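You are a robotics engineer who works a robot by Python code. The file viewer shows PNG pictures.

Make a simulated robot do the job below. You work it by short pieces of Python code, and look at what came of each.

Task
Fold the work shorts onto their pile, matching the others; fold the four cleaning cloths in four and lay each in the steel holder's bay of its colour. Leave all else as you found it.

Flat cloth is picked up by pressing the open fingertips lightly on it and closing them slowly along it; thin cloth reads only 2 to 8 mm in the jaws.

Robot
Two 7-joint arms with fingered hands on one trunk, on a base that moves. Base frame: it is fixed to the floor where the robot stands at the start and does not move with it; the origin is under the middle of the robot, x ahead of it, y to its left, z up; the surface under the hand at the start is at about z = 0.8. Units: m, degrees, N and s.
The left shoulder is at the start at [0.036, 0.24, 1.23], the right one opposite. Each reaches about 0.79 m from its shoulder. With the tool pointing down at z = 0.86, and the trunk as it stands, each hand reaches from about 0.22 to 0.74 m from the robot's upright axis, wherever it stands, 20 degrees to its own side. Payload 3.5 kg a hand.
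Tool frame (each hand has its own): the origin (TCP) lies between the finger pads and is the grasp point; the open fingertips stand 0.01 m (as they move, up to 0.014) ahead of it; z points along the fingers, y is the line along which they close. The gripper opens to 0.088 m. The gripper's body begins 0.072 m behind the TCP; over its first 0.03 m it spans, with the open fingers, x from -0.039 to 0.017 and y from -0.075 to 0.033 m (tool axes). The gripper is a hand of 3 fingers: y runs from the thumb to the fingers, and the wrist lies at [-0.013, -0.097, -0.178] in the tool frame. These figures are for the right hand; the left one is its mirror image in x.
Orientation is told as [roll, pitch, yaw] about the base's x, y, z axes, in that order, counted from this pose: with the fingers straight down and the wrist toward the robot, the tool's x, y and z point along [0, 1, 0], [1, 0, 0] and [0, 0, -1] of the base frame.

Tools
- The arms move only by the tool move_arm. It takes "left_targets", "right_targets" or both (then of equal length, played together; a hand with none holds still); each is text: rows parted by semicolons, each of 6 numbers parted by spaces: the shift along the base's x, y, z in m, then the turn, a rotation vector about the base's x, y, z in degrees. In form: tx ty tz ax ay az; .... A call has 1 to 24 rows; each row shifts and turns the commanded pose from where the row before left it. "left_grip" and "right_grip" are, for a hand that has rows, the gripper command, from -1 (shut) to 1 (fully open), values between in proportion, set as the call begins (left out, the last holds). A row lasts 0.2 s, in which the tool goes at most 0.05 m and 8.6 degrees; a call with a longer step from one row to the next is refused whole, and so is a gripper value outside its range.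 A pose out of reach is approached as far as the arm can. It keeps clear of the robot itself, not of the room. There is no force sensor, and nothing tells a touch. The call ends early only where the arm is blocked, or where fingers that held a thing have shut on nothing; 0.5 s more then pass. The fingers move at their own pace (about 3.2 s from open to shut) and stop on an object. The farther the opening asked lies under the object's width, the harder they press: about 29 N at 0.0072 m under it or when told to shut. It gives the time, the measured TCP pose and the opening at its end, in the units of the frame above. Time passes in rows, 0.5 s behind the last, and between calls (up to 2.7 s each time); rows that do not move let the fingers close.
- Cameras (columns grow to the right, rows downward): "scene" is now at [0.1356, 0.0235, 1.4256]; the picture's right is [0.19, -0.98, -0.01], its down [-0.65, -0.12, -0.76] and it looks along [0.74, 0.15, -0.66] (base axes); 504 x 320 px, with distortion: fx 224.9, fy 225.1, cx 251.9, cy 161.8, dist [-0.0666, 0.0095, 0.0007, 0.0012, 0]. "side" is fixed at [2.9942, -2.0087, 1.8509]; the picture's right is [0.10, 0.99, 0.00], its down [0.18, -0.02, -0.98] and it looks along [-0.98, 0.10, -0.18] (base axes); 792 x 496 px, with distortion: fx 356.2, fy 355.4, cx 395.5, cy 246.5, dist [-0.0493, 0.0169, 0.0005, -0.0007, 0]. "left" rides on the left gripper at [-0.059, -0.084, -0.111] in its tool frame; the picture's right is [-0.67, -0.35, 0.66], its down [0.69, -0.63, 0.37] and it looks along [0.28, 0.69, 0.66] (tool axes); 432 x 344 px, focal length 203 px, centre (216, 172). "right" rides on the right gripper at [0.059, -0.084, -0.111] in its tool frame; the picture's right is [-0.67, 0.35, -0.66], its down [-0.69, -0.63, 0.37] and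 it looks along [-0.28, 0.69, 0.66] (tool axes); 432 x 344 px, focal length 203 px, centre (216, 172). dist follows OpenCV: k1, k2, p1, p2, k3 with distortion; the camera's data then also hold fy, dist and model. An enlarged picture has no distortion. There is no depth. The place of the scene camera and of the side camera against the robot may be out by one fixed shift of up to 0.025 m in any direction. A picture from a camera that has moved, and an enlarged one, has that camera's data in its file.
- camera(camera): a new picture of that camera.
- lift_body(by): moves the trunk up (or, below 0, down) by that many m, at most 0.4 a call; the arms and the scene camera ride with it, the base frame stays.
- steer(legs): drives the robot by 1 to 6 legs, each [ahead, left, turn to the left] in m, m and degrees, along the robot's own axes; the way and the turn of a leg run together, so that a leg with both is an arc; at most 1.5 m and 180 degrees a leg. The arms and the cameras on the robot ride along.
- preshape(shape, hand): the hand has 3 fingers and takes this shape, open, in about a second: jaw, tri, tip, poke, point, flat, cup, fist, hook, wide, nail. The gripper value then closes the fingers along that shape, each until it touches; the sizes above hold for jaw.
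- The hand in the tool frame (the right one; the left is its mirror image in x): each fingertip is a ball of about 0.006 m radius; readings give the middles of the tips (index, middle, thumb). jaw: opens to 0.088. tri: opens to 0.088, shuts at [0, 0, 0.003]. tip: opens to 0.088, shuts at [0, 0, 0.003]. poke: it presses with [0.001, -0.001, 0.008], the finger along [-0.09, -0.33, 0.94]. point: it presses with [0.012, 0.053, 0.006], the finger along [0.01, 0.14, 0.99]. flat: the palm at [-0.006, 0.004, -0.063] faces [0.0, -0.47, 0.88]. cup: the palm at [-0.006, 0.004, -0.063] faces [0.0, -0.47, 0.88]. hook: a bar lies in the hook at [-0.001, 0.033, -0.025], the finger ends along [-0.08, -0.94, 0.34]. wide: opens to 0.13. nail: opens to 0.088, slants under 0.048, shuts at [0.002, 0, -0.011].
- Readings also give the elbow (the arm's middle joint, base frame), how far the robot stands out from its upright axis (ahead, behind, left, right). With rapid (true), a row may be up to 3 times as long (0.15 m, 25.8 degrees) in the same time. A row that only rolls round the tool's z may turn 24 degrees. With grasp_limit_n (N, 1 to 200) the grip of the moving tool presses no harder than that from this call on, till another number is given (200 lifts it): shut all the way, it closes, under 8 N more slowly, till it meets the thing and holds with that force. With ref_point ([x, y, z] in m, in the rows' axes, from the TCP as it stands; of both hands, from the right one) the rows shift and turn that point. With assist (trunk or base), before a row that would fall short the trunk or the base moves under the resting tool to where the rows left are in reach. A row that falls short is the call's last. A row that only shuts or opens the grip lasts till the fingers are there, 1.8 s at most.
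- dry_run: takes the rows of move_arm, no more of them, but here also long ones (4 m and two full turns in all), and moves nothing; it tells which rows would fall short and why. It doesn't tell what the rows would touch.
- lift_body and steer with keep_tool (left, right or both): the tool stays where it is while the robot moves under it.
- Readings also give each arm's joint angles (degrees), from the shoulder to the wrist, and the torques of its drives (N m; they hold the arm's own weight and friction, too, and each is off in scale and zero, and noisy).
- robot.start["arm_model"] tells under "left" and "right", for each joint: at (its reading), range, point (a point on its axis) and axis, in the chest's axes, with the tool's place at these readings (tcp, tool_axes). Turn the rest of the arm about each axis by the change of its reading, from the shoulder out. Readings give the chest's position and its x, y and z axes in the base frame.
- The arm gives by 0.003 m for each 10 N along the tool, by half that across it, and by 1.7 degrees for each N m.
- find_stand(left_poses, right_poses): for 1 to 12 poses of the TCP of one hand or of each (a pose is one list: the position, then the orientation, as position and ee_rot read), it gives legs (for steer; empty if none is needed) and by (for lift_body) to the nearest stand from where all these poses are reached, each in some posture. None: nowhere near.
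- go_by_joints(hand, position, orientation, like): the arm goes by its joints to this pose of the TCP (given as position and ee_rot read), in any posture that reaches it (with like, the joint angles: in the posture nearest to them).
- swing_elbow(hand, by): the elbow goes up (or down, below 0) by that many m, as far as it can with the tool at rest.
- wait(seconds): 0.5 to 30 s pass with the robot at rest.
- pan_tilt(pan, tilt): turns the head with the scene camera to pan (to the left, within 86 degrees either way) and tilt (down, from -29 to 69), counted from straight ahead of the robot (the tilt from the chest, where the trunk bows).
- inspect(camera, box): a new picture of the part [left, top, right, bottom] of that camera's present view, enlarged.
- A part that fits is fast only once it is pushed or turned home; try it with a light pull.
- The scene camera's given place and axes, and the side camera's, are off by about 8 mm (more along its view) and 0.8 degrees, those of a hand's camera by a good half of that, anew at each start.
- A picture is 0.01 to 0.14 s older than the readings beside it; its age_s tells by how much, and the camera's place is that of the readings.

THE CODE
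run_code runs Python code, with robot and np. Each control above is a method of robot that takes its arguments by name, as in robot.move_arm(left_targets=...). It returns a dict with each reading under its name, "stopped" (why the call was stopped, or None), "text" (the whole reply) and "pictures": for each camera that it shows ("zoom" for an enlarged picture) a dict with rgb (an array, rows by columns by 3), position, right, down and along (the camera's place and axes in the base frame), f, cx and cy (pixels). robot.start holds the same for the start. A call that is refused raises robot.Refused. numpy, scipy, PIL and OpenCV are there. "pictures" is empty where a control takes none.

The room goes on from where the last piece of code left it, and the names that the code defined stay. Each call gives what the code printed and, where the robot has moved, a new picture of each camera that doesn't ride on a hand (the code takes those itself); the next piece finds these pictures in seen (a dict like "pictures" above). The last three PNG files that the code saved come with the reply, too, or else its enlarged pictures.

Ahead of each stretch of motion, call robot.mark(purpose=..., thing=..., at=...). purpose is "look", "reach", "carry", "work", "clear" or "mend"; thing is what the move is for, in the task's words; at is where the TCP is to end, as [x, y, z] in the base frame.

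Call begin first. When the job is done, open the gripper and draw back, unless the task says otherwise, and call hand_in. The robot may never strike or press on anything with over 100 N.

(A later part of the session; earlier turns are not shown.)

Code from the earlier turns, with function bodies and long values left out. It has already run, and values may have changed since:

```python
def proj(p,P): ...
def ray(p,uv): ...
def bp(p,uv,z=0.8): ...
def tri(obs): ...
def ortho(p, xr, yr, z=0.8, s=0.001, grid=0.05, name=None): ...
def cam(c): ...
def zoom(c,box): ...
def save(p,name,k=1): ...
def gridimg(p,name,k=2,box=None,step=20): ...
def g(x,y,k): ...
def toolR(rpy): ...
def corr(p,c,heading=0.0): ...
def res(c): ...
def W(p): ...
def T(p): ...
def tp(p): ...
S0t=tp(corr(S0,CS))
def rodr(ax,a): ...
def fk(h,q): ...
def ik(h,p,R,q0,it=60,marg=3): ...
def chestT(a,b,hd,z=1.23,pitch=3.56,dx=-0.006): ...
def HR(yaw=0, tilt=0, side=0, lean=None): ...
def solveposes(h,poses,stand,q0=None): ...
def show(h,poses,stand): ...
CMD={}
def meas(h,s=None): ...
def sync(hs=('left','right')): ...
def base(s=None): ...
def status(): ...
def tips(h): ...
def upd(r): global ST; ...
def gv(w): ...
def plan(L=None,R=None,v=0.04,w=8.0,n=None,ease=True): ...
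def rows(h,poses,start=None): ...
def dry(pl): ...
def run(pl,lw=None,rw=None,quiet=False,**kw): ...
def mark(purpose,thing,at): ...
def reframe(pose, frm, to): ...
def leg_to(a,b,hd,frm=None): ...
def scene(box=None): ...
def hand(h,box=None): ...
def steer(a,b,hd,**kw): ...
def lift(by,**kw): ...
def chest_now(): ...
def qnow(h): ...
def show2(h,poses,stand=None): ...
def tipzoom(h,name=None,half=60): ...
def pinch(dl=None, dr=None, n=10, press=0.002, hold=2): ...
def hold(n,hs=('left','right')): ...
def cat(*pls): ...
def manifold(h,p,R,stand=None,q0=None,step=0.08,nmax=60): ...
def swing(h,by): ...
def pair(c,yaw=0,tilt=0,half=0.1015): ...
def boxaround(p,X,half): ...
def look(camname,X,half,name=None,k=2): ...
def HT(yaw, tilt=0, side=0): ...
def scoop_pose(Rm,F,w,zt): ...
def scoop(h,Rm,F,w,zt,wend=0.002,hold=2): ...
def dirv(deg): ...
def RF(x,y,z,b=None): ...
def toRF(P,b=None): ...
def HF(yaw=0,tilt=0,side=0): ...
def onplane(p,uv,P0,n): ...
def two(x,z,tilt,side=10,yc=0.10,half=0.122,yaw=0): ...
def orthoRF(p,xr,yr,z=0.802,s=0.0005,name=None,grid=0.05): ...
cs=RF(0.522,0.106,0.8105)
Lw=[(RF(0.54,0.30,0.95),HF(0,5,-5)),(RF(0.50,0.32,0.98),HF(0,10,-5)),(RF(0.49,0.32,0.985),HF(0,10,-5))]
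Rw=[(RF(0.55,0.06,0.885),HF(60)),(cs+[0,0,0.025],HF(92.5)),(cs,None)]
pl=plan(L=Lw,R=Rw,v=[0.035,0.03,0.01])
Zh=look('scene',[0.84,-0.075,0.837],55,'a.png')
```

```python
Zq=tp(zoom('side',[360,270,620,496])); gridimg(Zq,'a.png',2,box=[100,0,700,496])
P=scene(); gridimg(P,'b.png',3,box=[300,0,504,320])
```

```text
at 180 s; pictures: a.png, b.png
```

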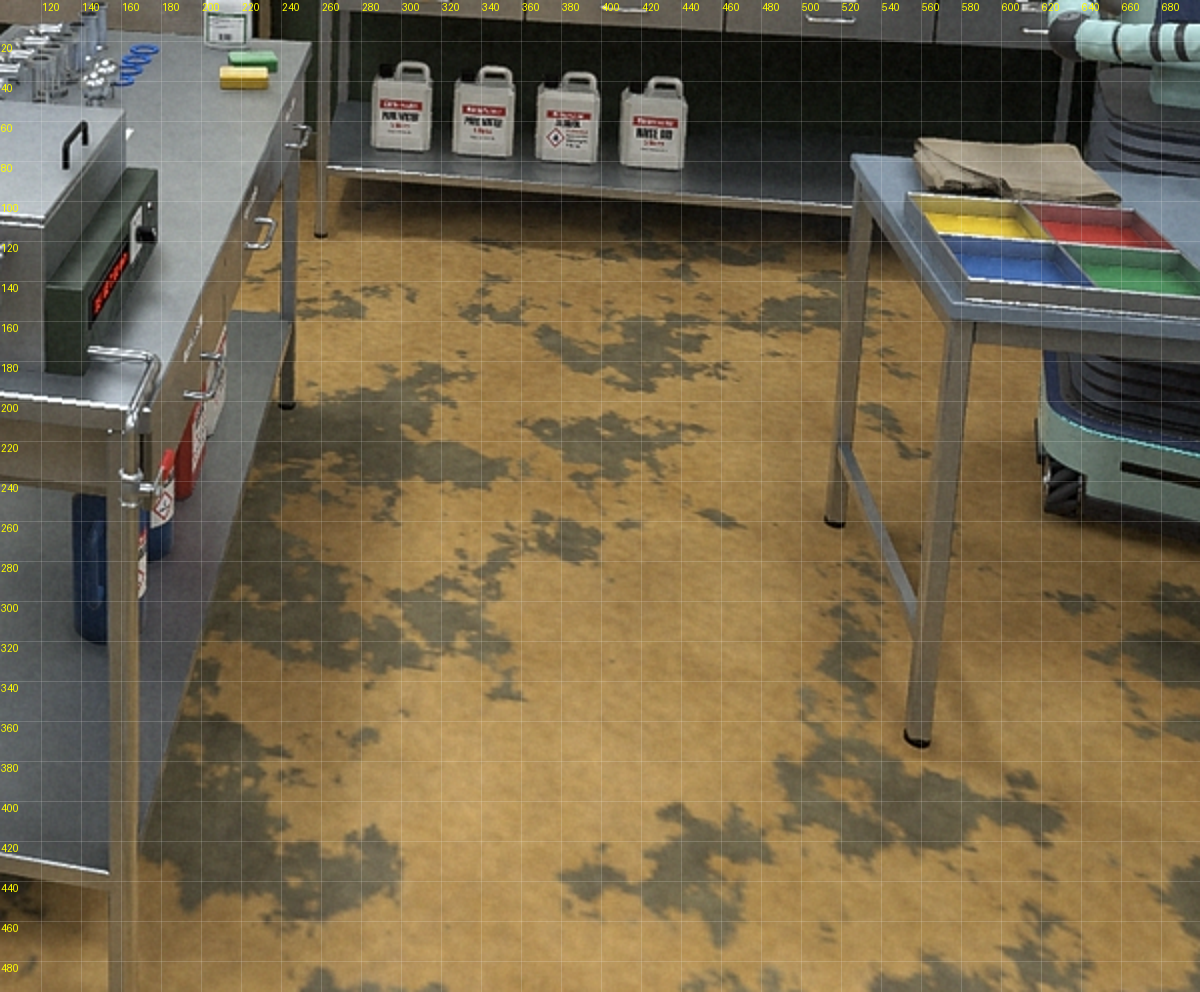

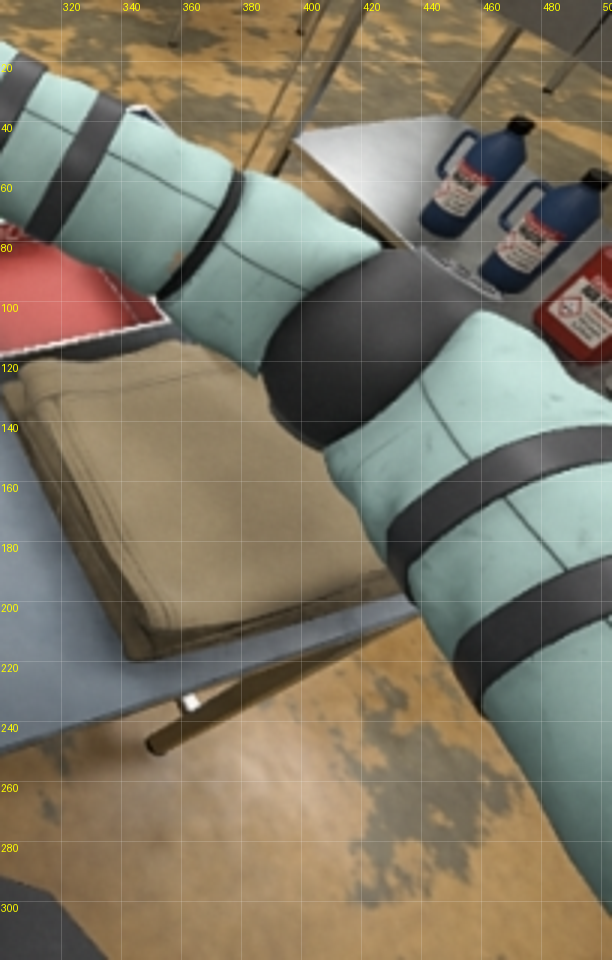

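```python
for k,uv in {'my table near leg':(834,525),'my table far leg':(917,745),'other table leg':(286,407),'lab bench leg':(321,237)}.items():
    print(k,bp(Zq,g(*uv,2)+[100,0],0.0))
print('other top far corner',bp(Zq,g(311,42,2)+[100,0],0.9),'near',bp(Zq,g(133,425,2)+[100,0],0.9),bp(Zq,g(133,425,2)+[100,0],0.85))
print('bench shelf',bp(Zq,g(328,172,2)+[100,0],0.2),bp(Zq,g(850,208,2)+[100,0],0.2))
for stand in ((0.70,-0.64,90),(0.62,-0.64,75),(0.75,-0.62,90)):
    print(stand); show2('right',[([0.93,0.05,0.98],HT(90,15)),([0.93,0.03,0.9],HT(90,25)),([0.93,-0.09,0.875],HT(90,30)),([0.93,-0.205,0.835],HT(90,30))],stand)
```

```text
my table near leg [ 0.391 -0.257  0.   ]
my table far leg [ 1.0281 -0.2555  0.    ]
other table leg [ 0.1467 -1.4352  0.    ]
lab bench leg [-0.8783 -1.4655  0.    ]
other top far corner [ 0.1298 -1.392   0.9   ] near [ 1.8367 -1.4051  0.9   ] [ 1.7514 -1.4256  0.85  ]
bench shelf [-0.9036 -1.4505  0.2   ] [-0.9205  0.0357  0.2   ]
(0.7, -0.64, 90)
   right [0.93 0.05 0.98] err 0.000 [ 71.  54. -50.  85.  61. -71.  69.] elbow [ 1.11 -0.32  1.09] wrist [ 0.94 -0.09  1.13]
   right [0.93 0.03 0.9 ] err 0.000 [ 57.  53. -50.  93.  32. -60.  82.] elbow [ 1.13 -0.35  1.03] wrist [ 0.94 -0.13  1.02]
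   right [ 0.93  -0.09   0.875] err 0.000 [ 37.  60. -47. 120.  16. -71.  98.] elbow [ 1.17 -0.43  1.  ] wrist [ 0.94 -0.26  0.98]
   right [ 0.93  -0.205  0.835] err 0.000 [ 18.  63. -49. 135.  -0. -78. 107.] elbow [ 1.19 -0.51  0.98] wrist [ 0.94 -0.38  0.94]
(0.62, -0.64, 75)
   right [0.93 0.05 0.98] err 0.000 [ 81.  36. -52.  59.  66. -58.  43.] elbow [ 1.02 -0.37  1.1 ] wrist [ 0.94 -0.09  1.13]
   right [0.93 0.03 0.9 ] err 0.000 [ 67.  38. -53.  71.  39. -43.  57.] elbow [ 1.04 -0.4   1.03] wrist [ 0.94 -0.13  1.02]
   right [ 0.93  -0.09   0.875] err 0.000 [ 45.  49. -46. 104.  20. -52.  74.] elbow [ 1.1  -0.51  0.98] wrist [ 0.94 -0.26  0.98]
   right [ 0.93  -0.205  0.835] err 0.000 [ 24.  56. -42. 123.   6. -54.  81.] elbow [ 1.12 -0.61  0.96] wrist [ 0.94 -0.38  0.94]
(0.75, -0.62, 90)
   right [0.93 0.05 0.98] err 0.000 [ 72.  51. -52.  91.  59. -79.  79.] elbow [ 1.15 -0.29  1.09] wrist [ 0.94 -0.09  1.13]
   right [0.93 0.03 0.9 ] err 0.000 [ 59.  50. -55.  98.  31. -70.  91.] elbow [ 1.16 -0.32  1.03] wrist [ 0.94 -0.13  1.02]
   right [ 0.93  -0.09   0.875] err 0.000 [ 42.  55. -54. 124.  17. -84. 105.] elbow [ 1.2  -0.39  0.99] wrist [ 0.94 -0.26  0.98]
   right [ 0.93  -0.205  0.835] err 0.000 [ 26.  56. -60. 138.   1. -94. 113.] elbow [ 1.22 -0.46  0.96] wrist [ 0.94 -0.38  0.94]
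at 180 s; pictures: none, as the robot has not moved
```

```python
SB=(0.62,-0.64,75)
pre=reframe(([0.929,-0.02,1.03],HT(90,15)),SB,base()); print(pre[0])
pl=plan(R=[pre],v=0.03,w=7); dry(pl); run(pl,quiet=True)
def drive(stands,**kw):
    legs=[]; cur=base()
    for s in stands: legs.append(leg_to(*s,frm=cur)); cur=s
    r=upd(robot.steer(legs=legs,**kw)); sync(); status(); return r
drive([(-0.05,-0.42,15),(0.25,-0.72,50),SB])
P=scene(); ortho(P,(0.6,1.08),(-0.32,0.16),z=0.837,s=0.0006,name='b.png')
Pr=hand('right'); save(Pr,'a.png',2)
Zd=look('side',CMD['right'][0]-[0,0,0.08],28,'c.png',1.5)
```

```text
[0.7165 0.1014 1.03  ]
12 rows; dry: every row is in reach
right fingertips at the last pose, as now bent (base frame): [[0.717, -0.115, 1.027], [0.713, -0.129, 1.026], [0.706, -0.117, 1.024]]
t 192.7 base [ 0.622 -0.624 75.2  ] chest z 1.1389 stopped None
  left [ 0.4315 -0.0743  0.9853] off [0. 0. 0.] 0.0deg w 0.0273 elbow [ 0.138 -0.358  1.121] q [25.9, 86.5, -12.5, 127.9, 75.4, -71.0, 75.9]
  right [ 0.9217 -0.0035  1.0289] off [0. 0. 0.] 0.0deg w 0.0 elbow [ 1.073 -0.391  1.115] q [78.6, 49.4, -50.2, 86.4, 70.0, -71.9, 59.4]
at 194 s; pictures: scene, side, b.png, a.png, c.png
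```

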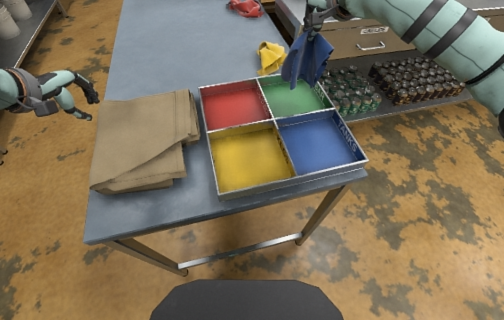

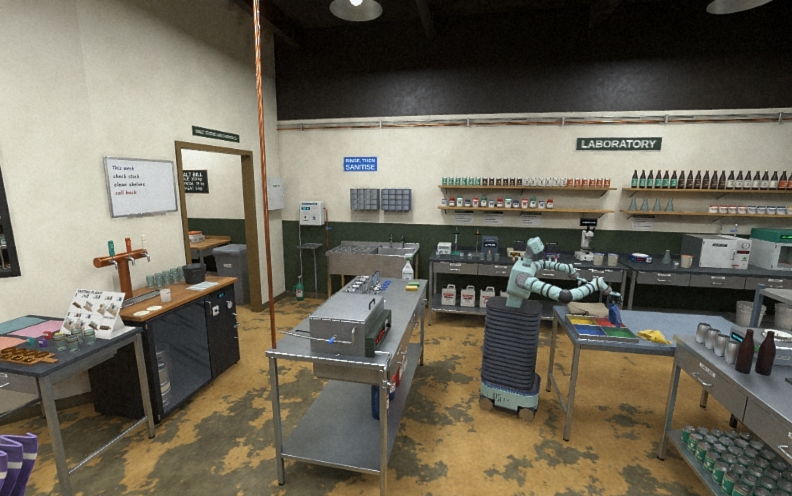

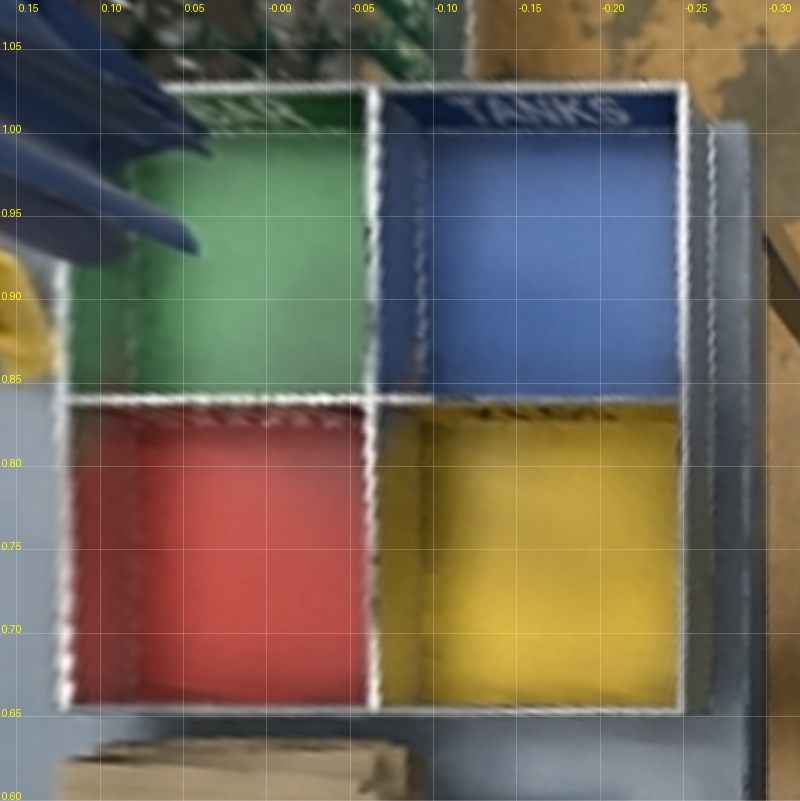

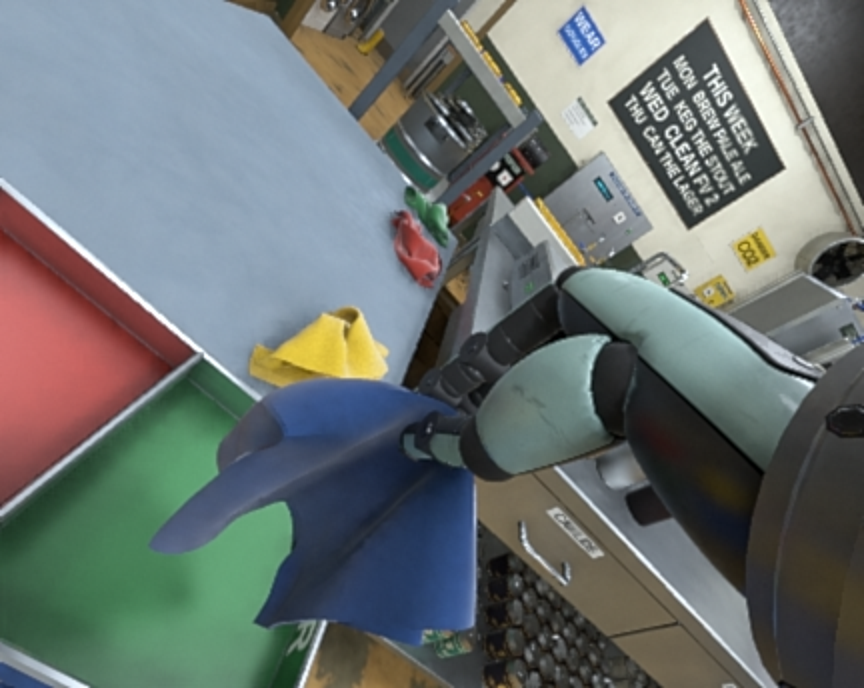

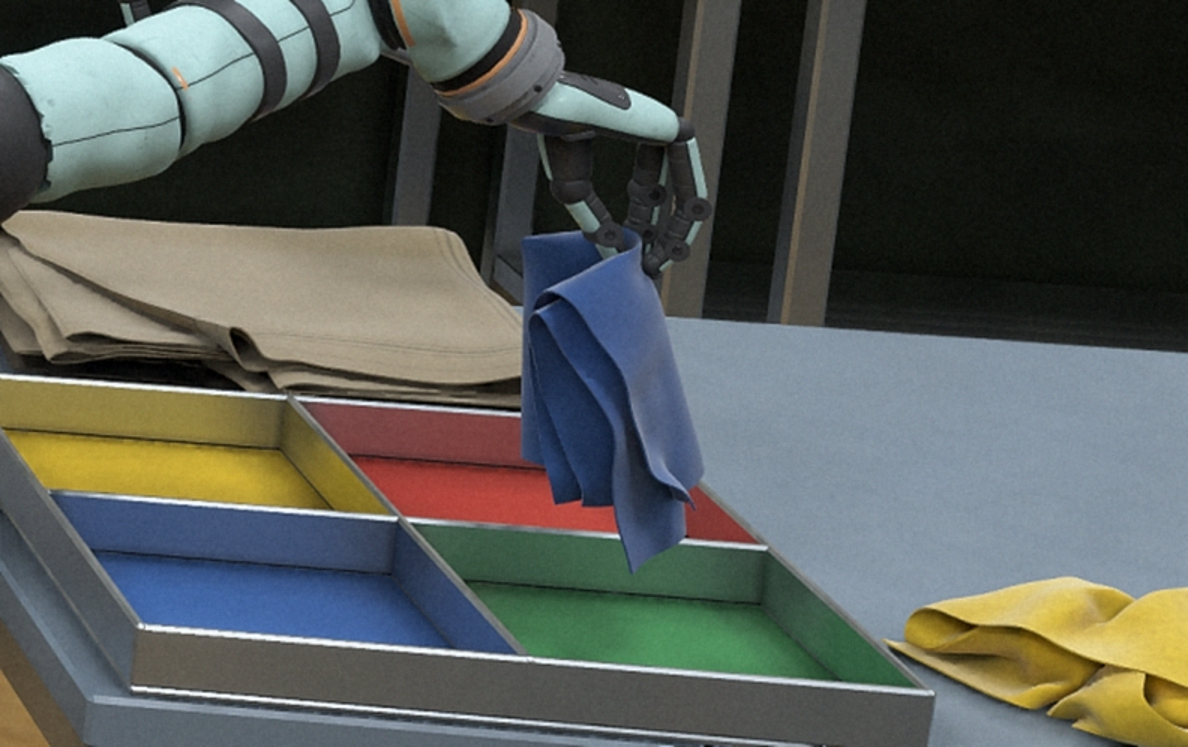

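```python
mark('carry','blue cleaning cloth',[0.93,-0.20,0.838])
Rw=[([0.93,0.0,0.955],HT(90,20)),([0.93,-0.025,0.91],HT(90,26)),([0.93,-0.09,0.885],HT(90,32)),([0.93,-0.155,0.865],HT(90,33)),([0.93,-0.20,0.84],HT(90,32))]
show2('right',Rw)
pl=plan(R=Rw,v=[0.02,0.018,0.018,0.018,0.012],w=5); dry(pl); run(pl)
Zs=look('scene',[0.93,-0.16,0.82],50,'a.png'); Zd=look('side',[0.93,-0.16,0.84],20,'b.png',1.5); tipzoom('right','c.png',150)
```

```text
right [0.93  0.    0.955] err 0.000 [ 69.  47. -51.  87.  53. -59.  61.] elbow [ 1.08 -0.4   1.06] wrist [ 0.94 -0.15  1.09]
   right [ 0.93  -0.025  0.91 ] err 0.000 [ 58.  48. -50.  94.  35. -53.  69.] elbow [ 1.09 -0.44  1.02] wrist [ 0.94 -0.19  1.03]
   right [ 0.93  -0.09   0.885] err 0.000 [ 43.  53. -46. 109.  17. -53.  79.] elbow [ 1.11 -0.5   0.99] wrist [ 0.94 -0.27  0.98]
   right [ 0.93  -0.155  0.865] err 0.000 [ 31.  57. -43. 120.   8. -54.  83.] elbow [ 1.12 -0.56  0.98] wrist [ 0.94 -0.33  0.96]
   right [ 0.93 -0.2   0.84] err 0.000 [ 22.  58. -42. 125.   1. -54.  86.] elbow [ 1.12 -0.6   0.97] wrist [ 0.94 -0.38  0.94]
20 rows; dry: every row is in reach
right fingertips at the last pose, as now bent (base frame): [[0.821, -0.467, 0.839], [0.835, -0.47, 0.838], [0.825, -0.477, 0.833]]
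t 198.5 base [ 0.622 -0.624 75.2  ] chest z 1.1388 stopped None
  left [ 0.4308 -0.0752  0.9856] off [-0.7 -1.   0.3] 0.0deg w 0.0273 elbow [ 0.138 -0.357  1.121] q [26.1, 86.3, -12.7, 127.7, 75.4, -71.1, 75.7]
  right [ 0.9292 -0.2015  0.8406] off [-0.8 -1.5  0.6] 0.3deg w 0.0 elbow [ 1.115 -0.608  0.962] q [19.8, 56.9, -39.5, 125.6, 2.4, -53.2, 82.7]
at 199 s; pictures: scene, side, a.png, b.png, c.png
```

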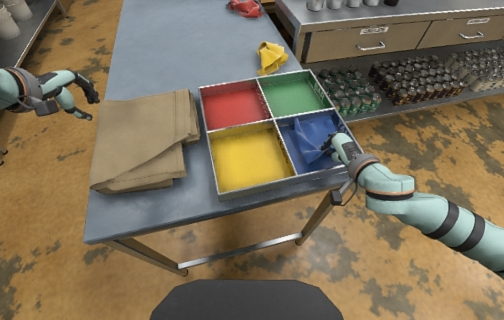

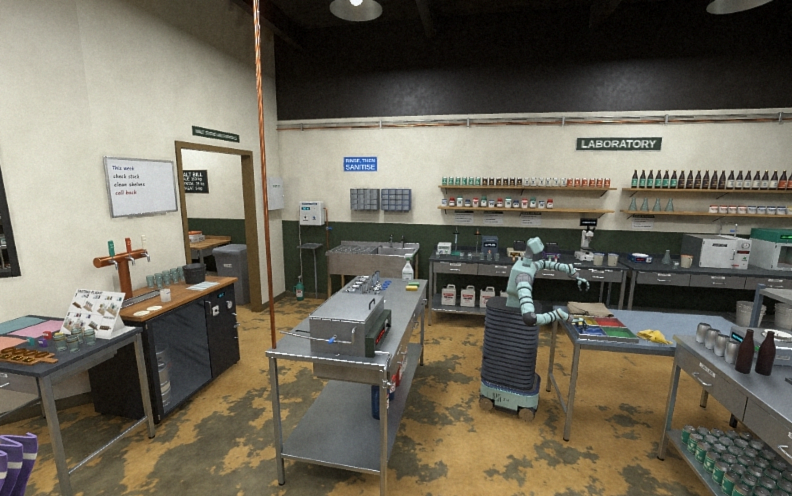

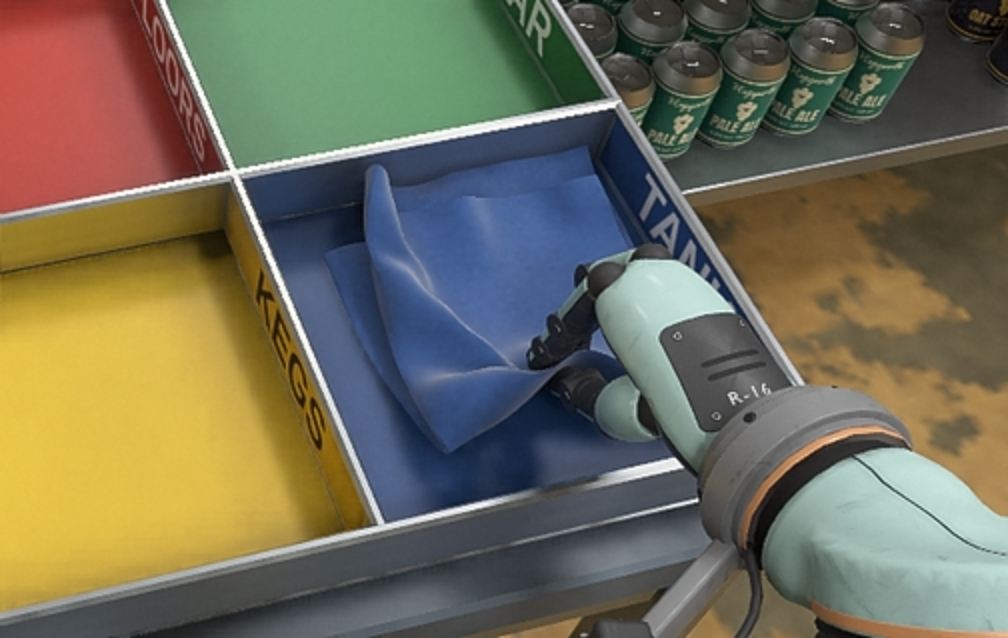

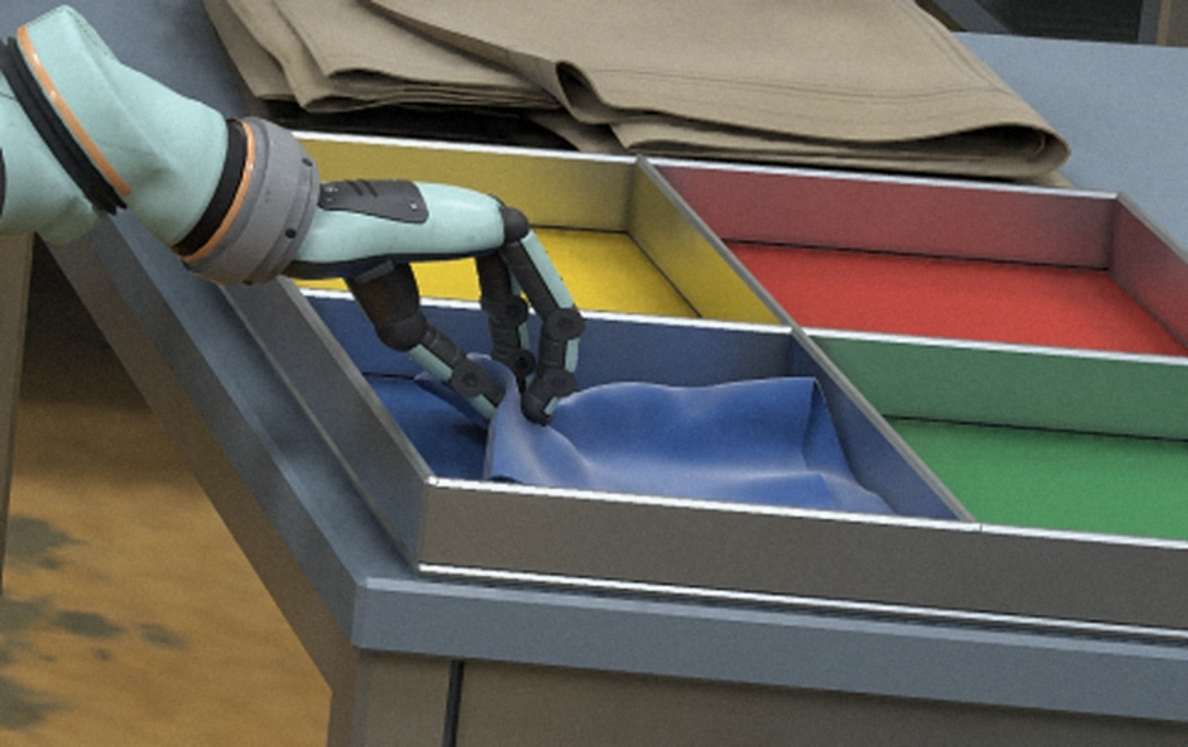

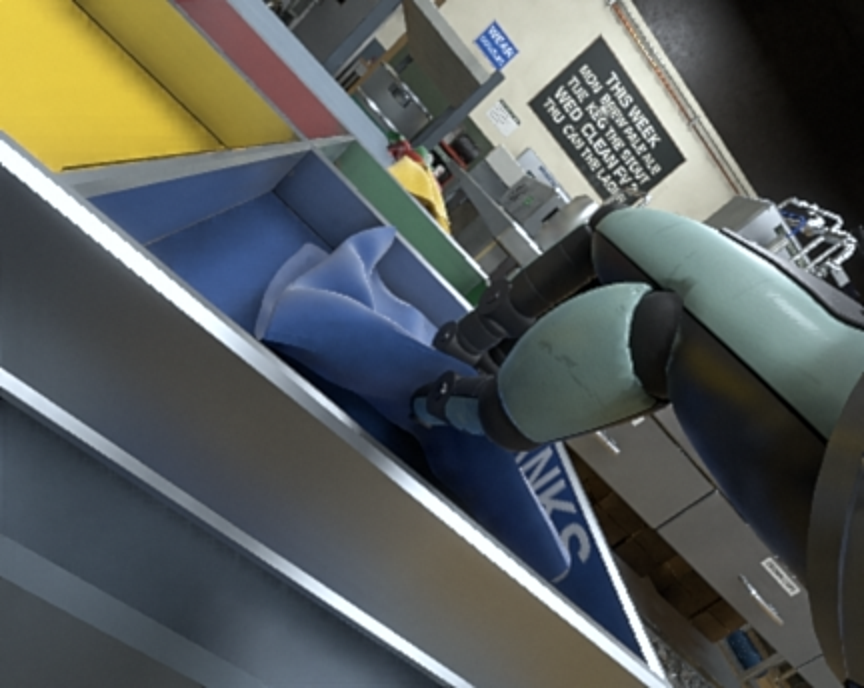

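```python
mark('clear','blue cleaning cloth',[0.93,-0.22,0.95])
p0=plan(R=[([0.93,-0.203,0.832],HT(90,30))],n=2,ease=False); run(p0,quiet=True)
pl=cat(hold(6,['right']),plan(R=[([0.93,-0.212,0.855],HT(90,25)),([0.93,-0.225,0.94],HT(90,10))],v=[0.01,0.025],w=6))
run(pl,rw=0.04)
Zs=look('scene',[0.93,-0.16,0.82],50,'a.png'); Zd=look('side',[0.93,-0.16,0.84],20,'b.png',1.5); ortho(Zs,(0.8,1.06),(-0.29,-0.03),z=0.81,s=0.0004,name='c.png')
```

```text
t 203.8 base [ 0.622 -0.624 75.2  ] chest z 1.1383 stopped None
  left [ 0.4308 -0.0751  0.9856] off [-0.7 -0.8  0.3] 0.0deg w 0.0273 elbow [ 0.138 -0.358  1.121] q [26.1, 86.5, -12.5, 127.8, 75.5, -71.0, 75.8]
  right [ 0.9289 -0.226   0.9404] off [-1.1 -1.   0.4] 0.1deg w 0.0407 elbow [ 1.154 -0.545  1.073] q [45.1, 71.9, -38.0, 135.9, 64.0, -82.6, 82.9]
at 204 s; pictures: scene, side, a.png, b.png, c.png
```

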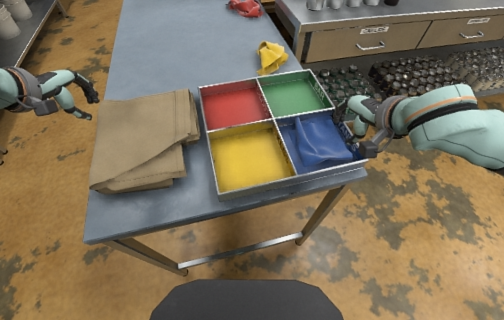

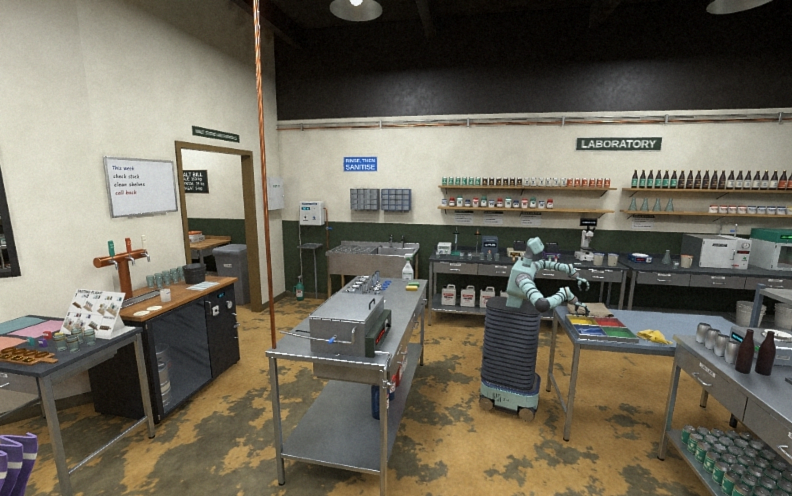

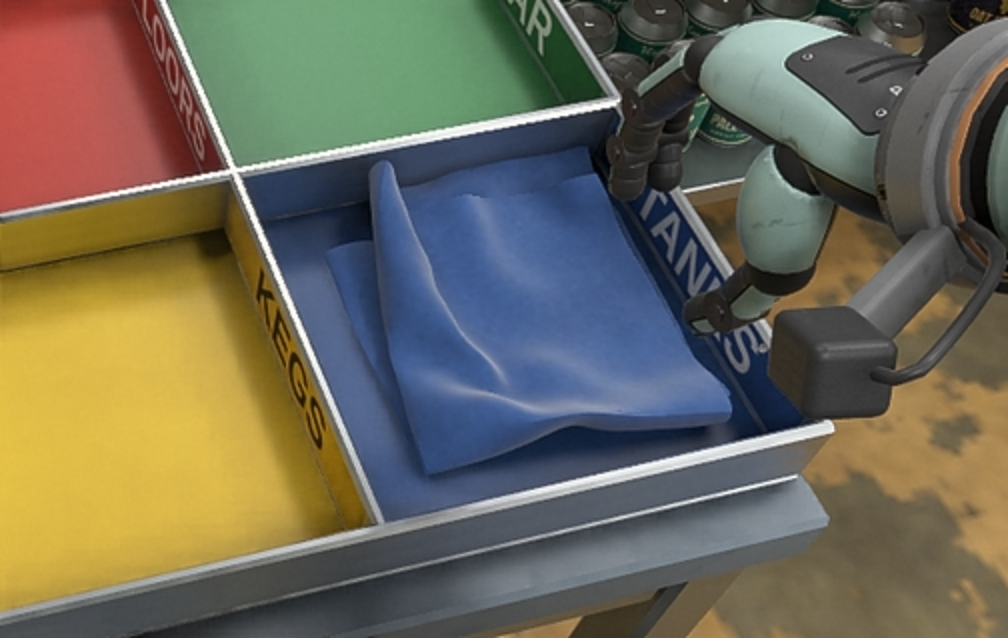

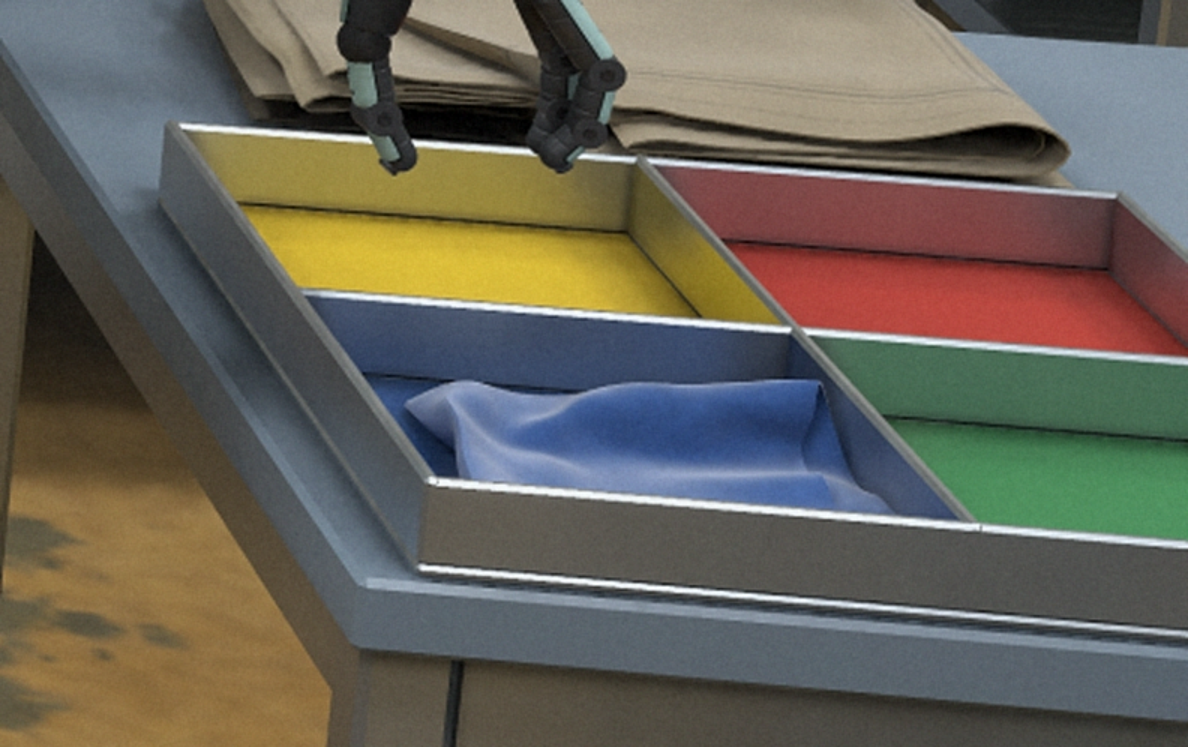

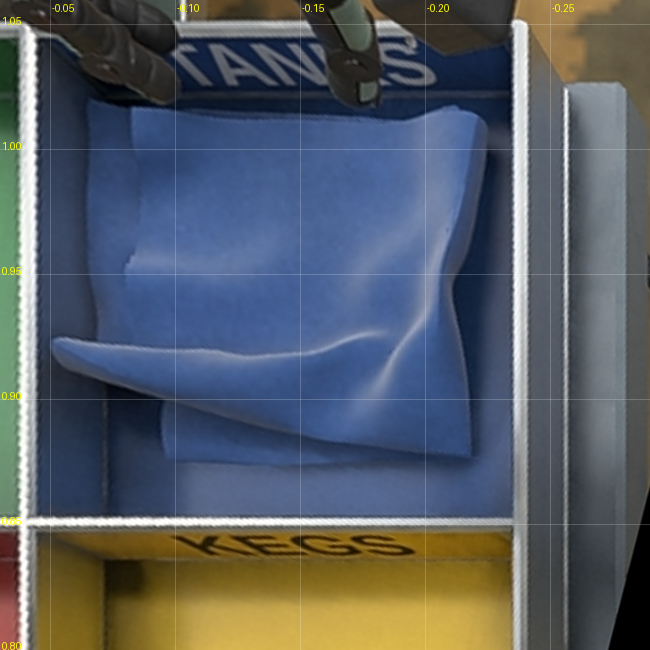

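```python
mark('mend','blue cleaning cloth',[0.88,-0.14,0.82])
Rw=[([0.94,-0.145,0.87],HT(90)),([0.935,-0.142,0.828],None),([0.905,-0.142,0.824],None),([0.882,-0.142,0.8215],None)]
pl=plan(R=Rw,v=[0.03,0.015,0.01,0.008],w=6); dry(pl); run(pl,rw=0.052,quiet=True)
Zs=look('scene',[0.93,-0.16,0.82],50,'c.png')
run(plan(R=[([0.88,-0.145,0.85],None),([0.88,-0.19,0.95],HT(88,5))],v=[0.012,0.03]))
Zs=look('scene',[0.93,-0.16,0.82],50,'a.png'); Zd=look('side',[0.93,-0.16,0.84],20,'b.png',1.5)
```

```text
14 rows; dry: every row is in reach
right fingertips at the last pose, as now bent (base frame): [[0.8, -0.375, 0.819], [0.813, -0.379, 0.819], [0.789, -0.427, 0.82]]
t 208.8 base [ 0.622 -0.624 75.2  ] chest z 1.1383 stopped None
  left [ 0.4305 -0.0751  0.9855] off [-1.  -0.8  0.2] 0.0deg w 0.0273 elbow [ 0.138 -0.358  1.121] q [26.0, 86.5, -12.5, 127.9, 75.5, -71.0, 75.8]
  right [ 0.8789 -0.1906  0.9509] off [-1.1 -0.6  0.9] 0.3deg w 0.0504 elbow [ 1.117 -0.464  1.055] q [58.0, 57.5, -43.5, 128.3, 73.9, -100.9, 91.4]
at 209 s; pictures: scene, side, c.png, a.png, b.png
```

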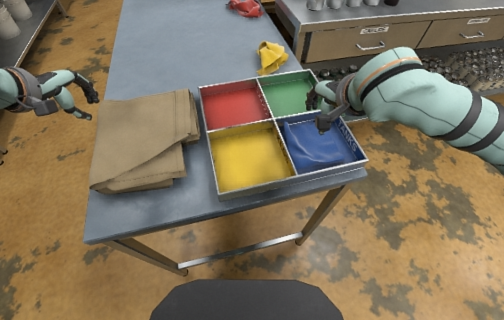

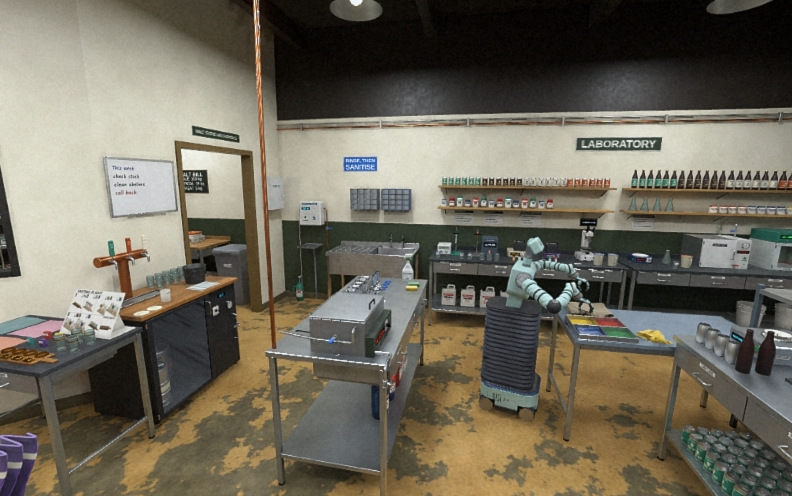

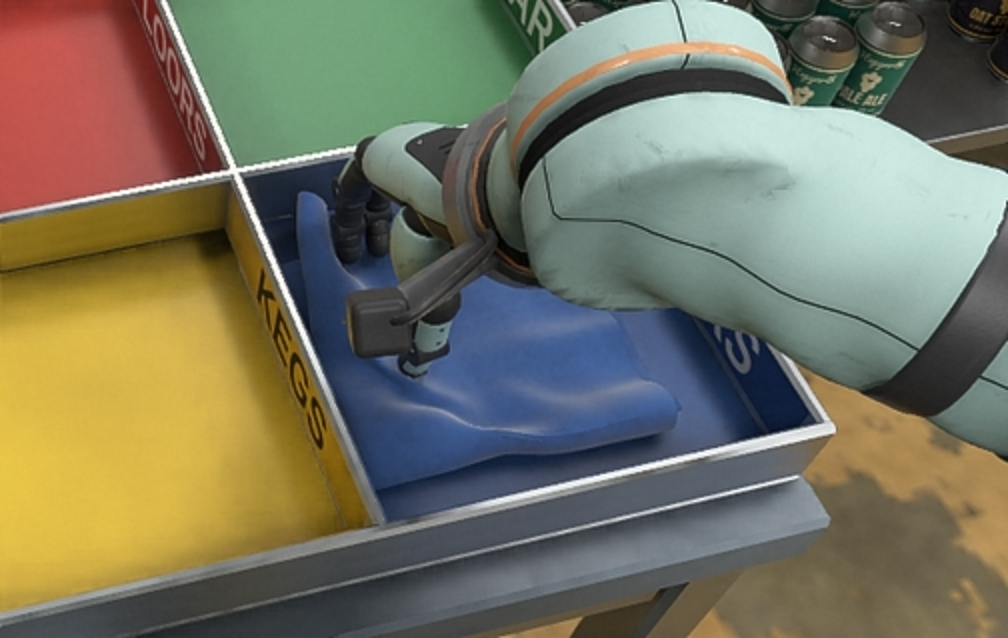

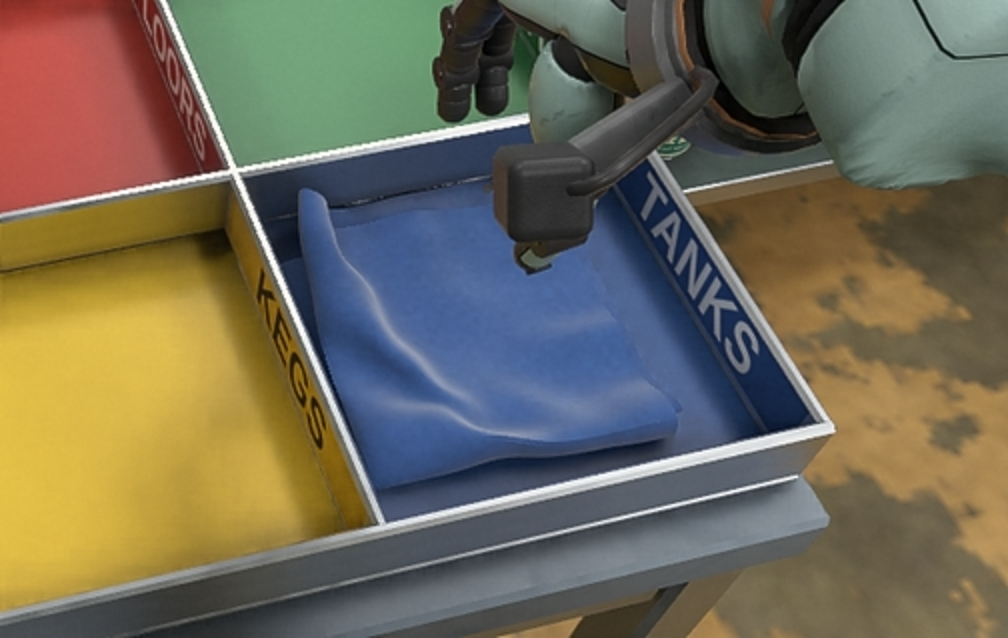

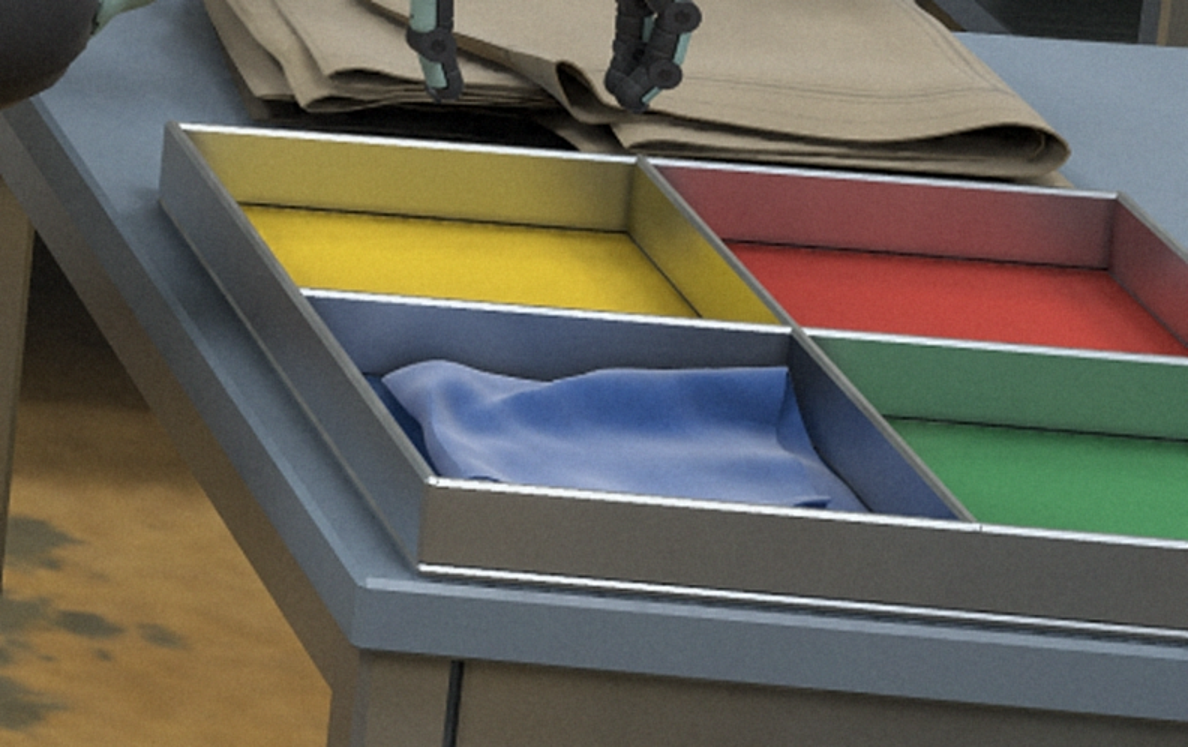

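```python
Zr=look('right',[0.88,-0.13,0.82],75,'a.png'); Zs=look('scene',[0.875,-0.11,0.82],27,'b.png')
ortho(look('scene',[0.93,-0.16,0.82],50),(0.8,1.06),(-0.29,-0.03),z=0.812,s=0.0004,name='c.png')
```

```text
at 209 s; pictures: a.png, b.png, c.png
```

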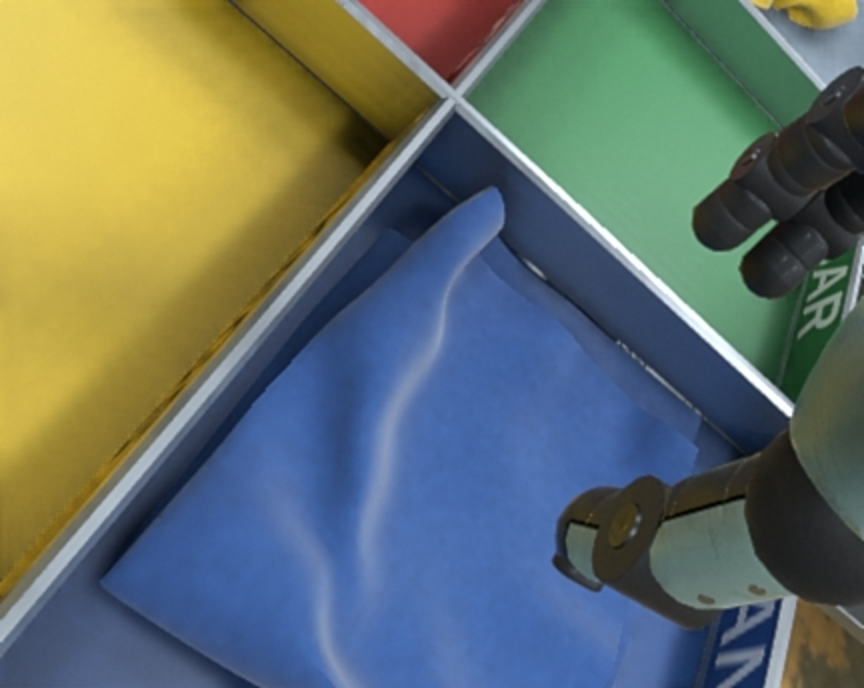

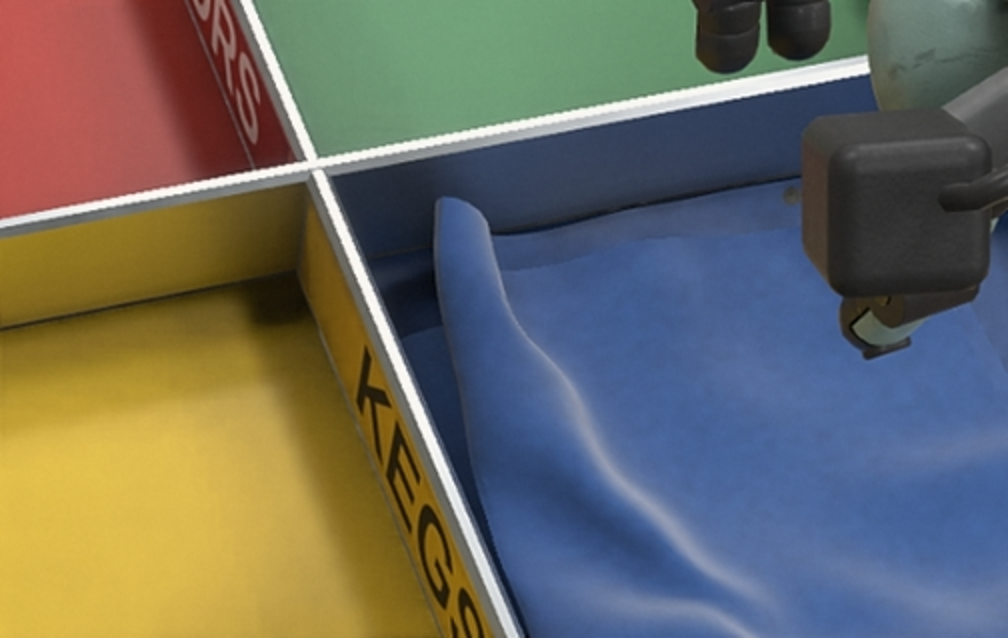

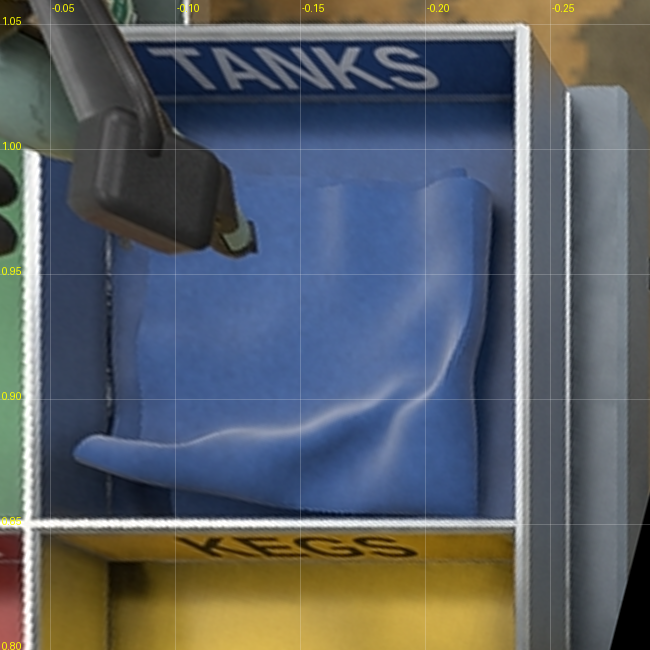

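```python
Xf,e=tri([(Zs,g(450,199,2)),(Zr,g(492,187,2))]); print(Xf,e)
Xc,e=tri([(Zs,g(314,165,2)),(Zr,g(454,97,2))]); print('cross',Xc,e)
Rp=HT(90,0,8)
Rw=[([0.88,-0.137,0.862],Rp),([0.872,-0.135,0.838],None),([0.866,-0.135,0.82],None)]
pl=plan(R=Rw,v=[0.03,0.01,0.007],w=6); pl['right']+=[pl['right'][-1]]*3; run(pl)
Zs=look('scene',[0.93,-0.16,0.82],50,'c.png')
run(plan(R=[([0.868,-0.137,0.85],None),([0.86,-0.20,0.97],HT(80,5))],v=[0.012,0.035]))
Zs=look('scene',[0.93,-0.16,0.82],50,'a.png'); Zd=look('side',[0.93,-0.16,0.84],20,'b.png',1.5)
```

```text
[ 0.8592 -0.1006  0.8574] [array([-0.4,  4.1]), array([ 2.6, -1.7])]
cross [ 0.836  -0.0757  0.8486] [array([-0.6,  4. ]), array([ 2.6, -1.4])]
t 211.5 base [ 0.622 -0.624 75.2  ] chest z 1.1383 stopped None
  left [ 0.4305 -0.0751  0.9855] off [-1.  -0.8  0.2] 0.0deg w 0.0273 elbow [ 0.138 -0.358  1.121] q [26.0, 86.6, -12.5, 127.9, 75.5, -71.0, 75.9]
  right [ 0.8643 -0.1355  0.8207] off [-1.7 -0.5  0.7] 0.3deg w 0.0504 elbow [ 1.077 -0.463  0.982] q [49.0, 44.7, -47.2, 104.0, 59.5, -75.6, 70.0]
t 213.6 base [ 0.622 -0.624 75.2  ] chest z 1.1383 stopped None
  left [ 0.4305 -0.075   0.9854] off [-1.  -0.7  0.1] 0.0deg w 0.0273 elbow [ 0.138 -0.358  1.121] q [26.0, 86.5, -12.5, 127.9, 75.5, -71.0, 75.8]
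  right [ 0.8581 -0.2005  0.9699] off [-1.9 -0.5 -0.1] 0.1deg w 0.0504 elbow [ 1.101 -0.436  1.063] q [63.8, 53.3, -46.1, 131.1, 81.0, -117.8, 111.5]
at 214 s; pictures: scene, side, c.png, a.png, b.png
```

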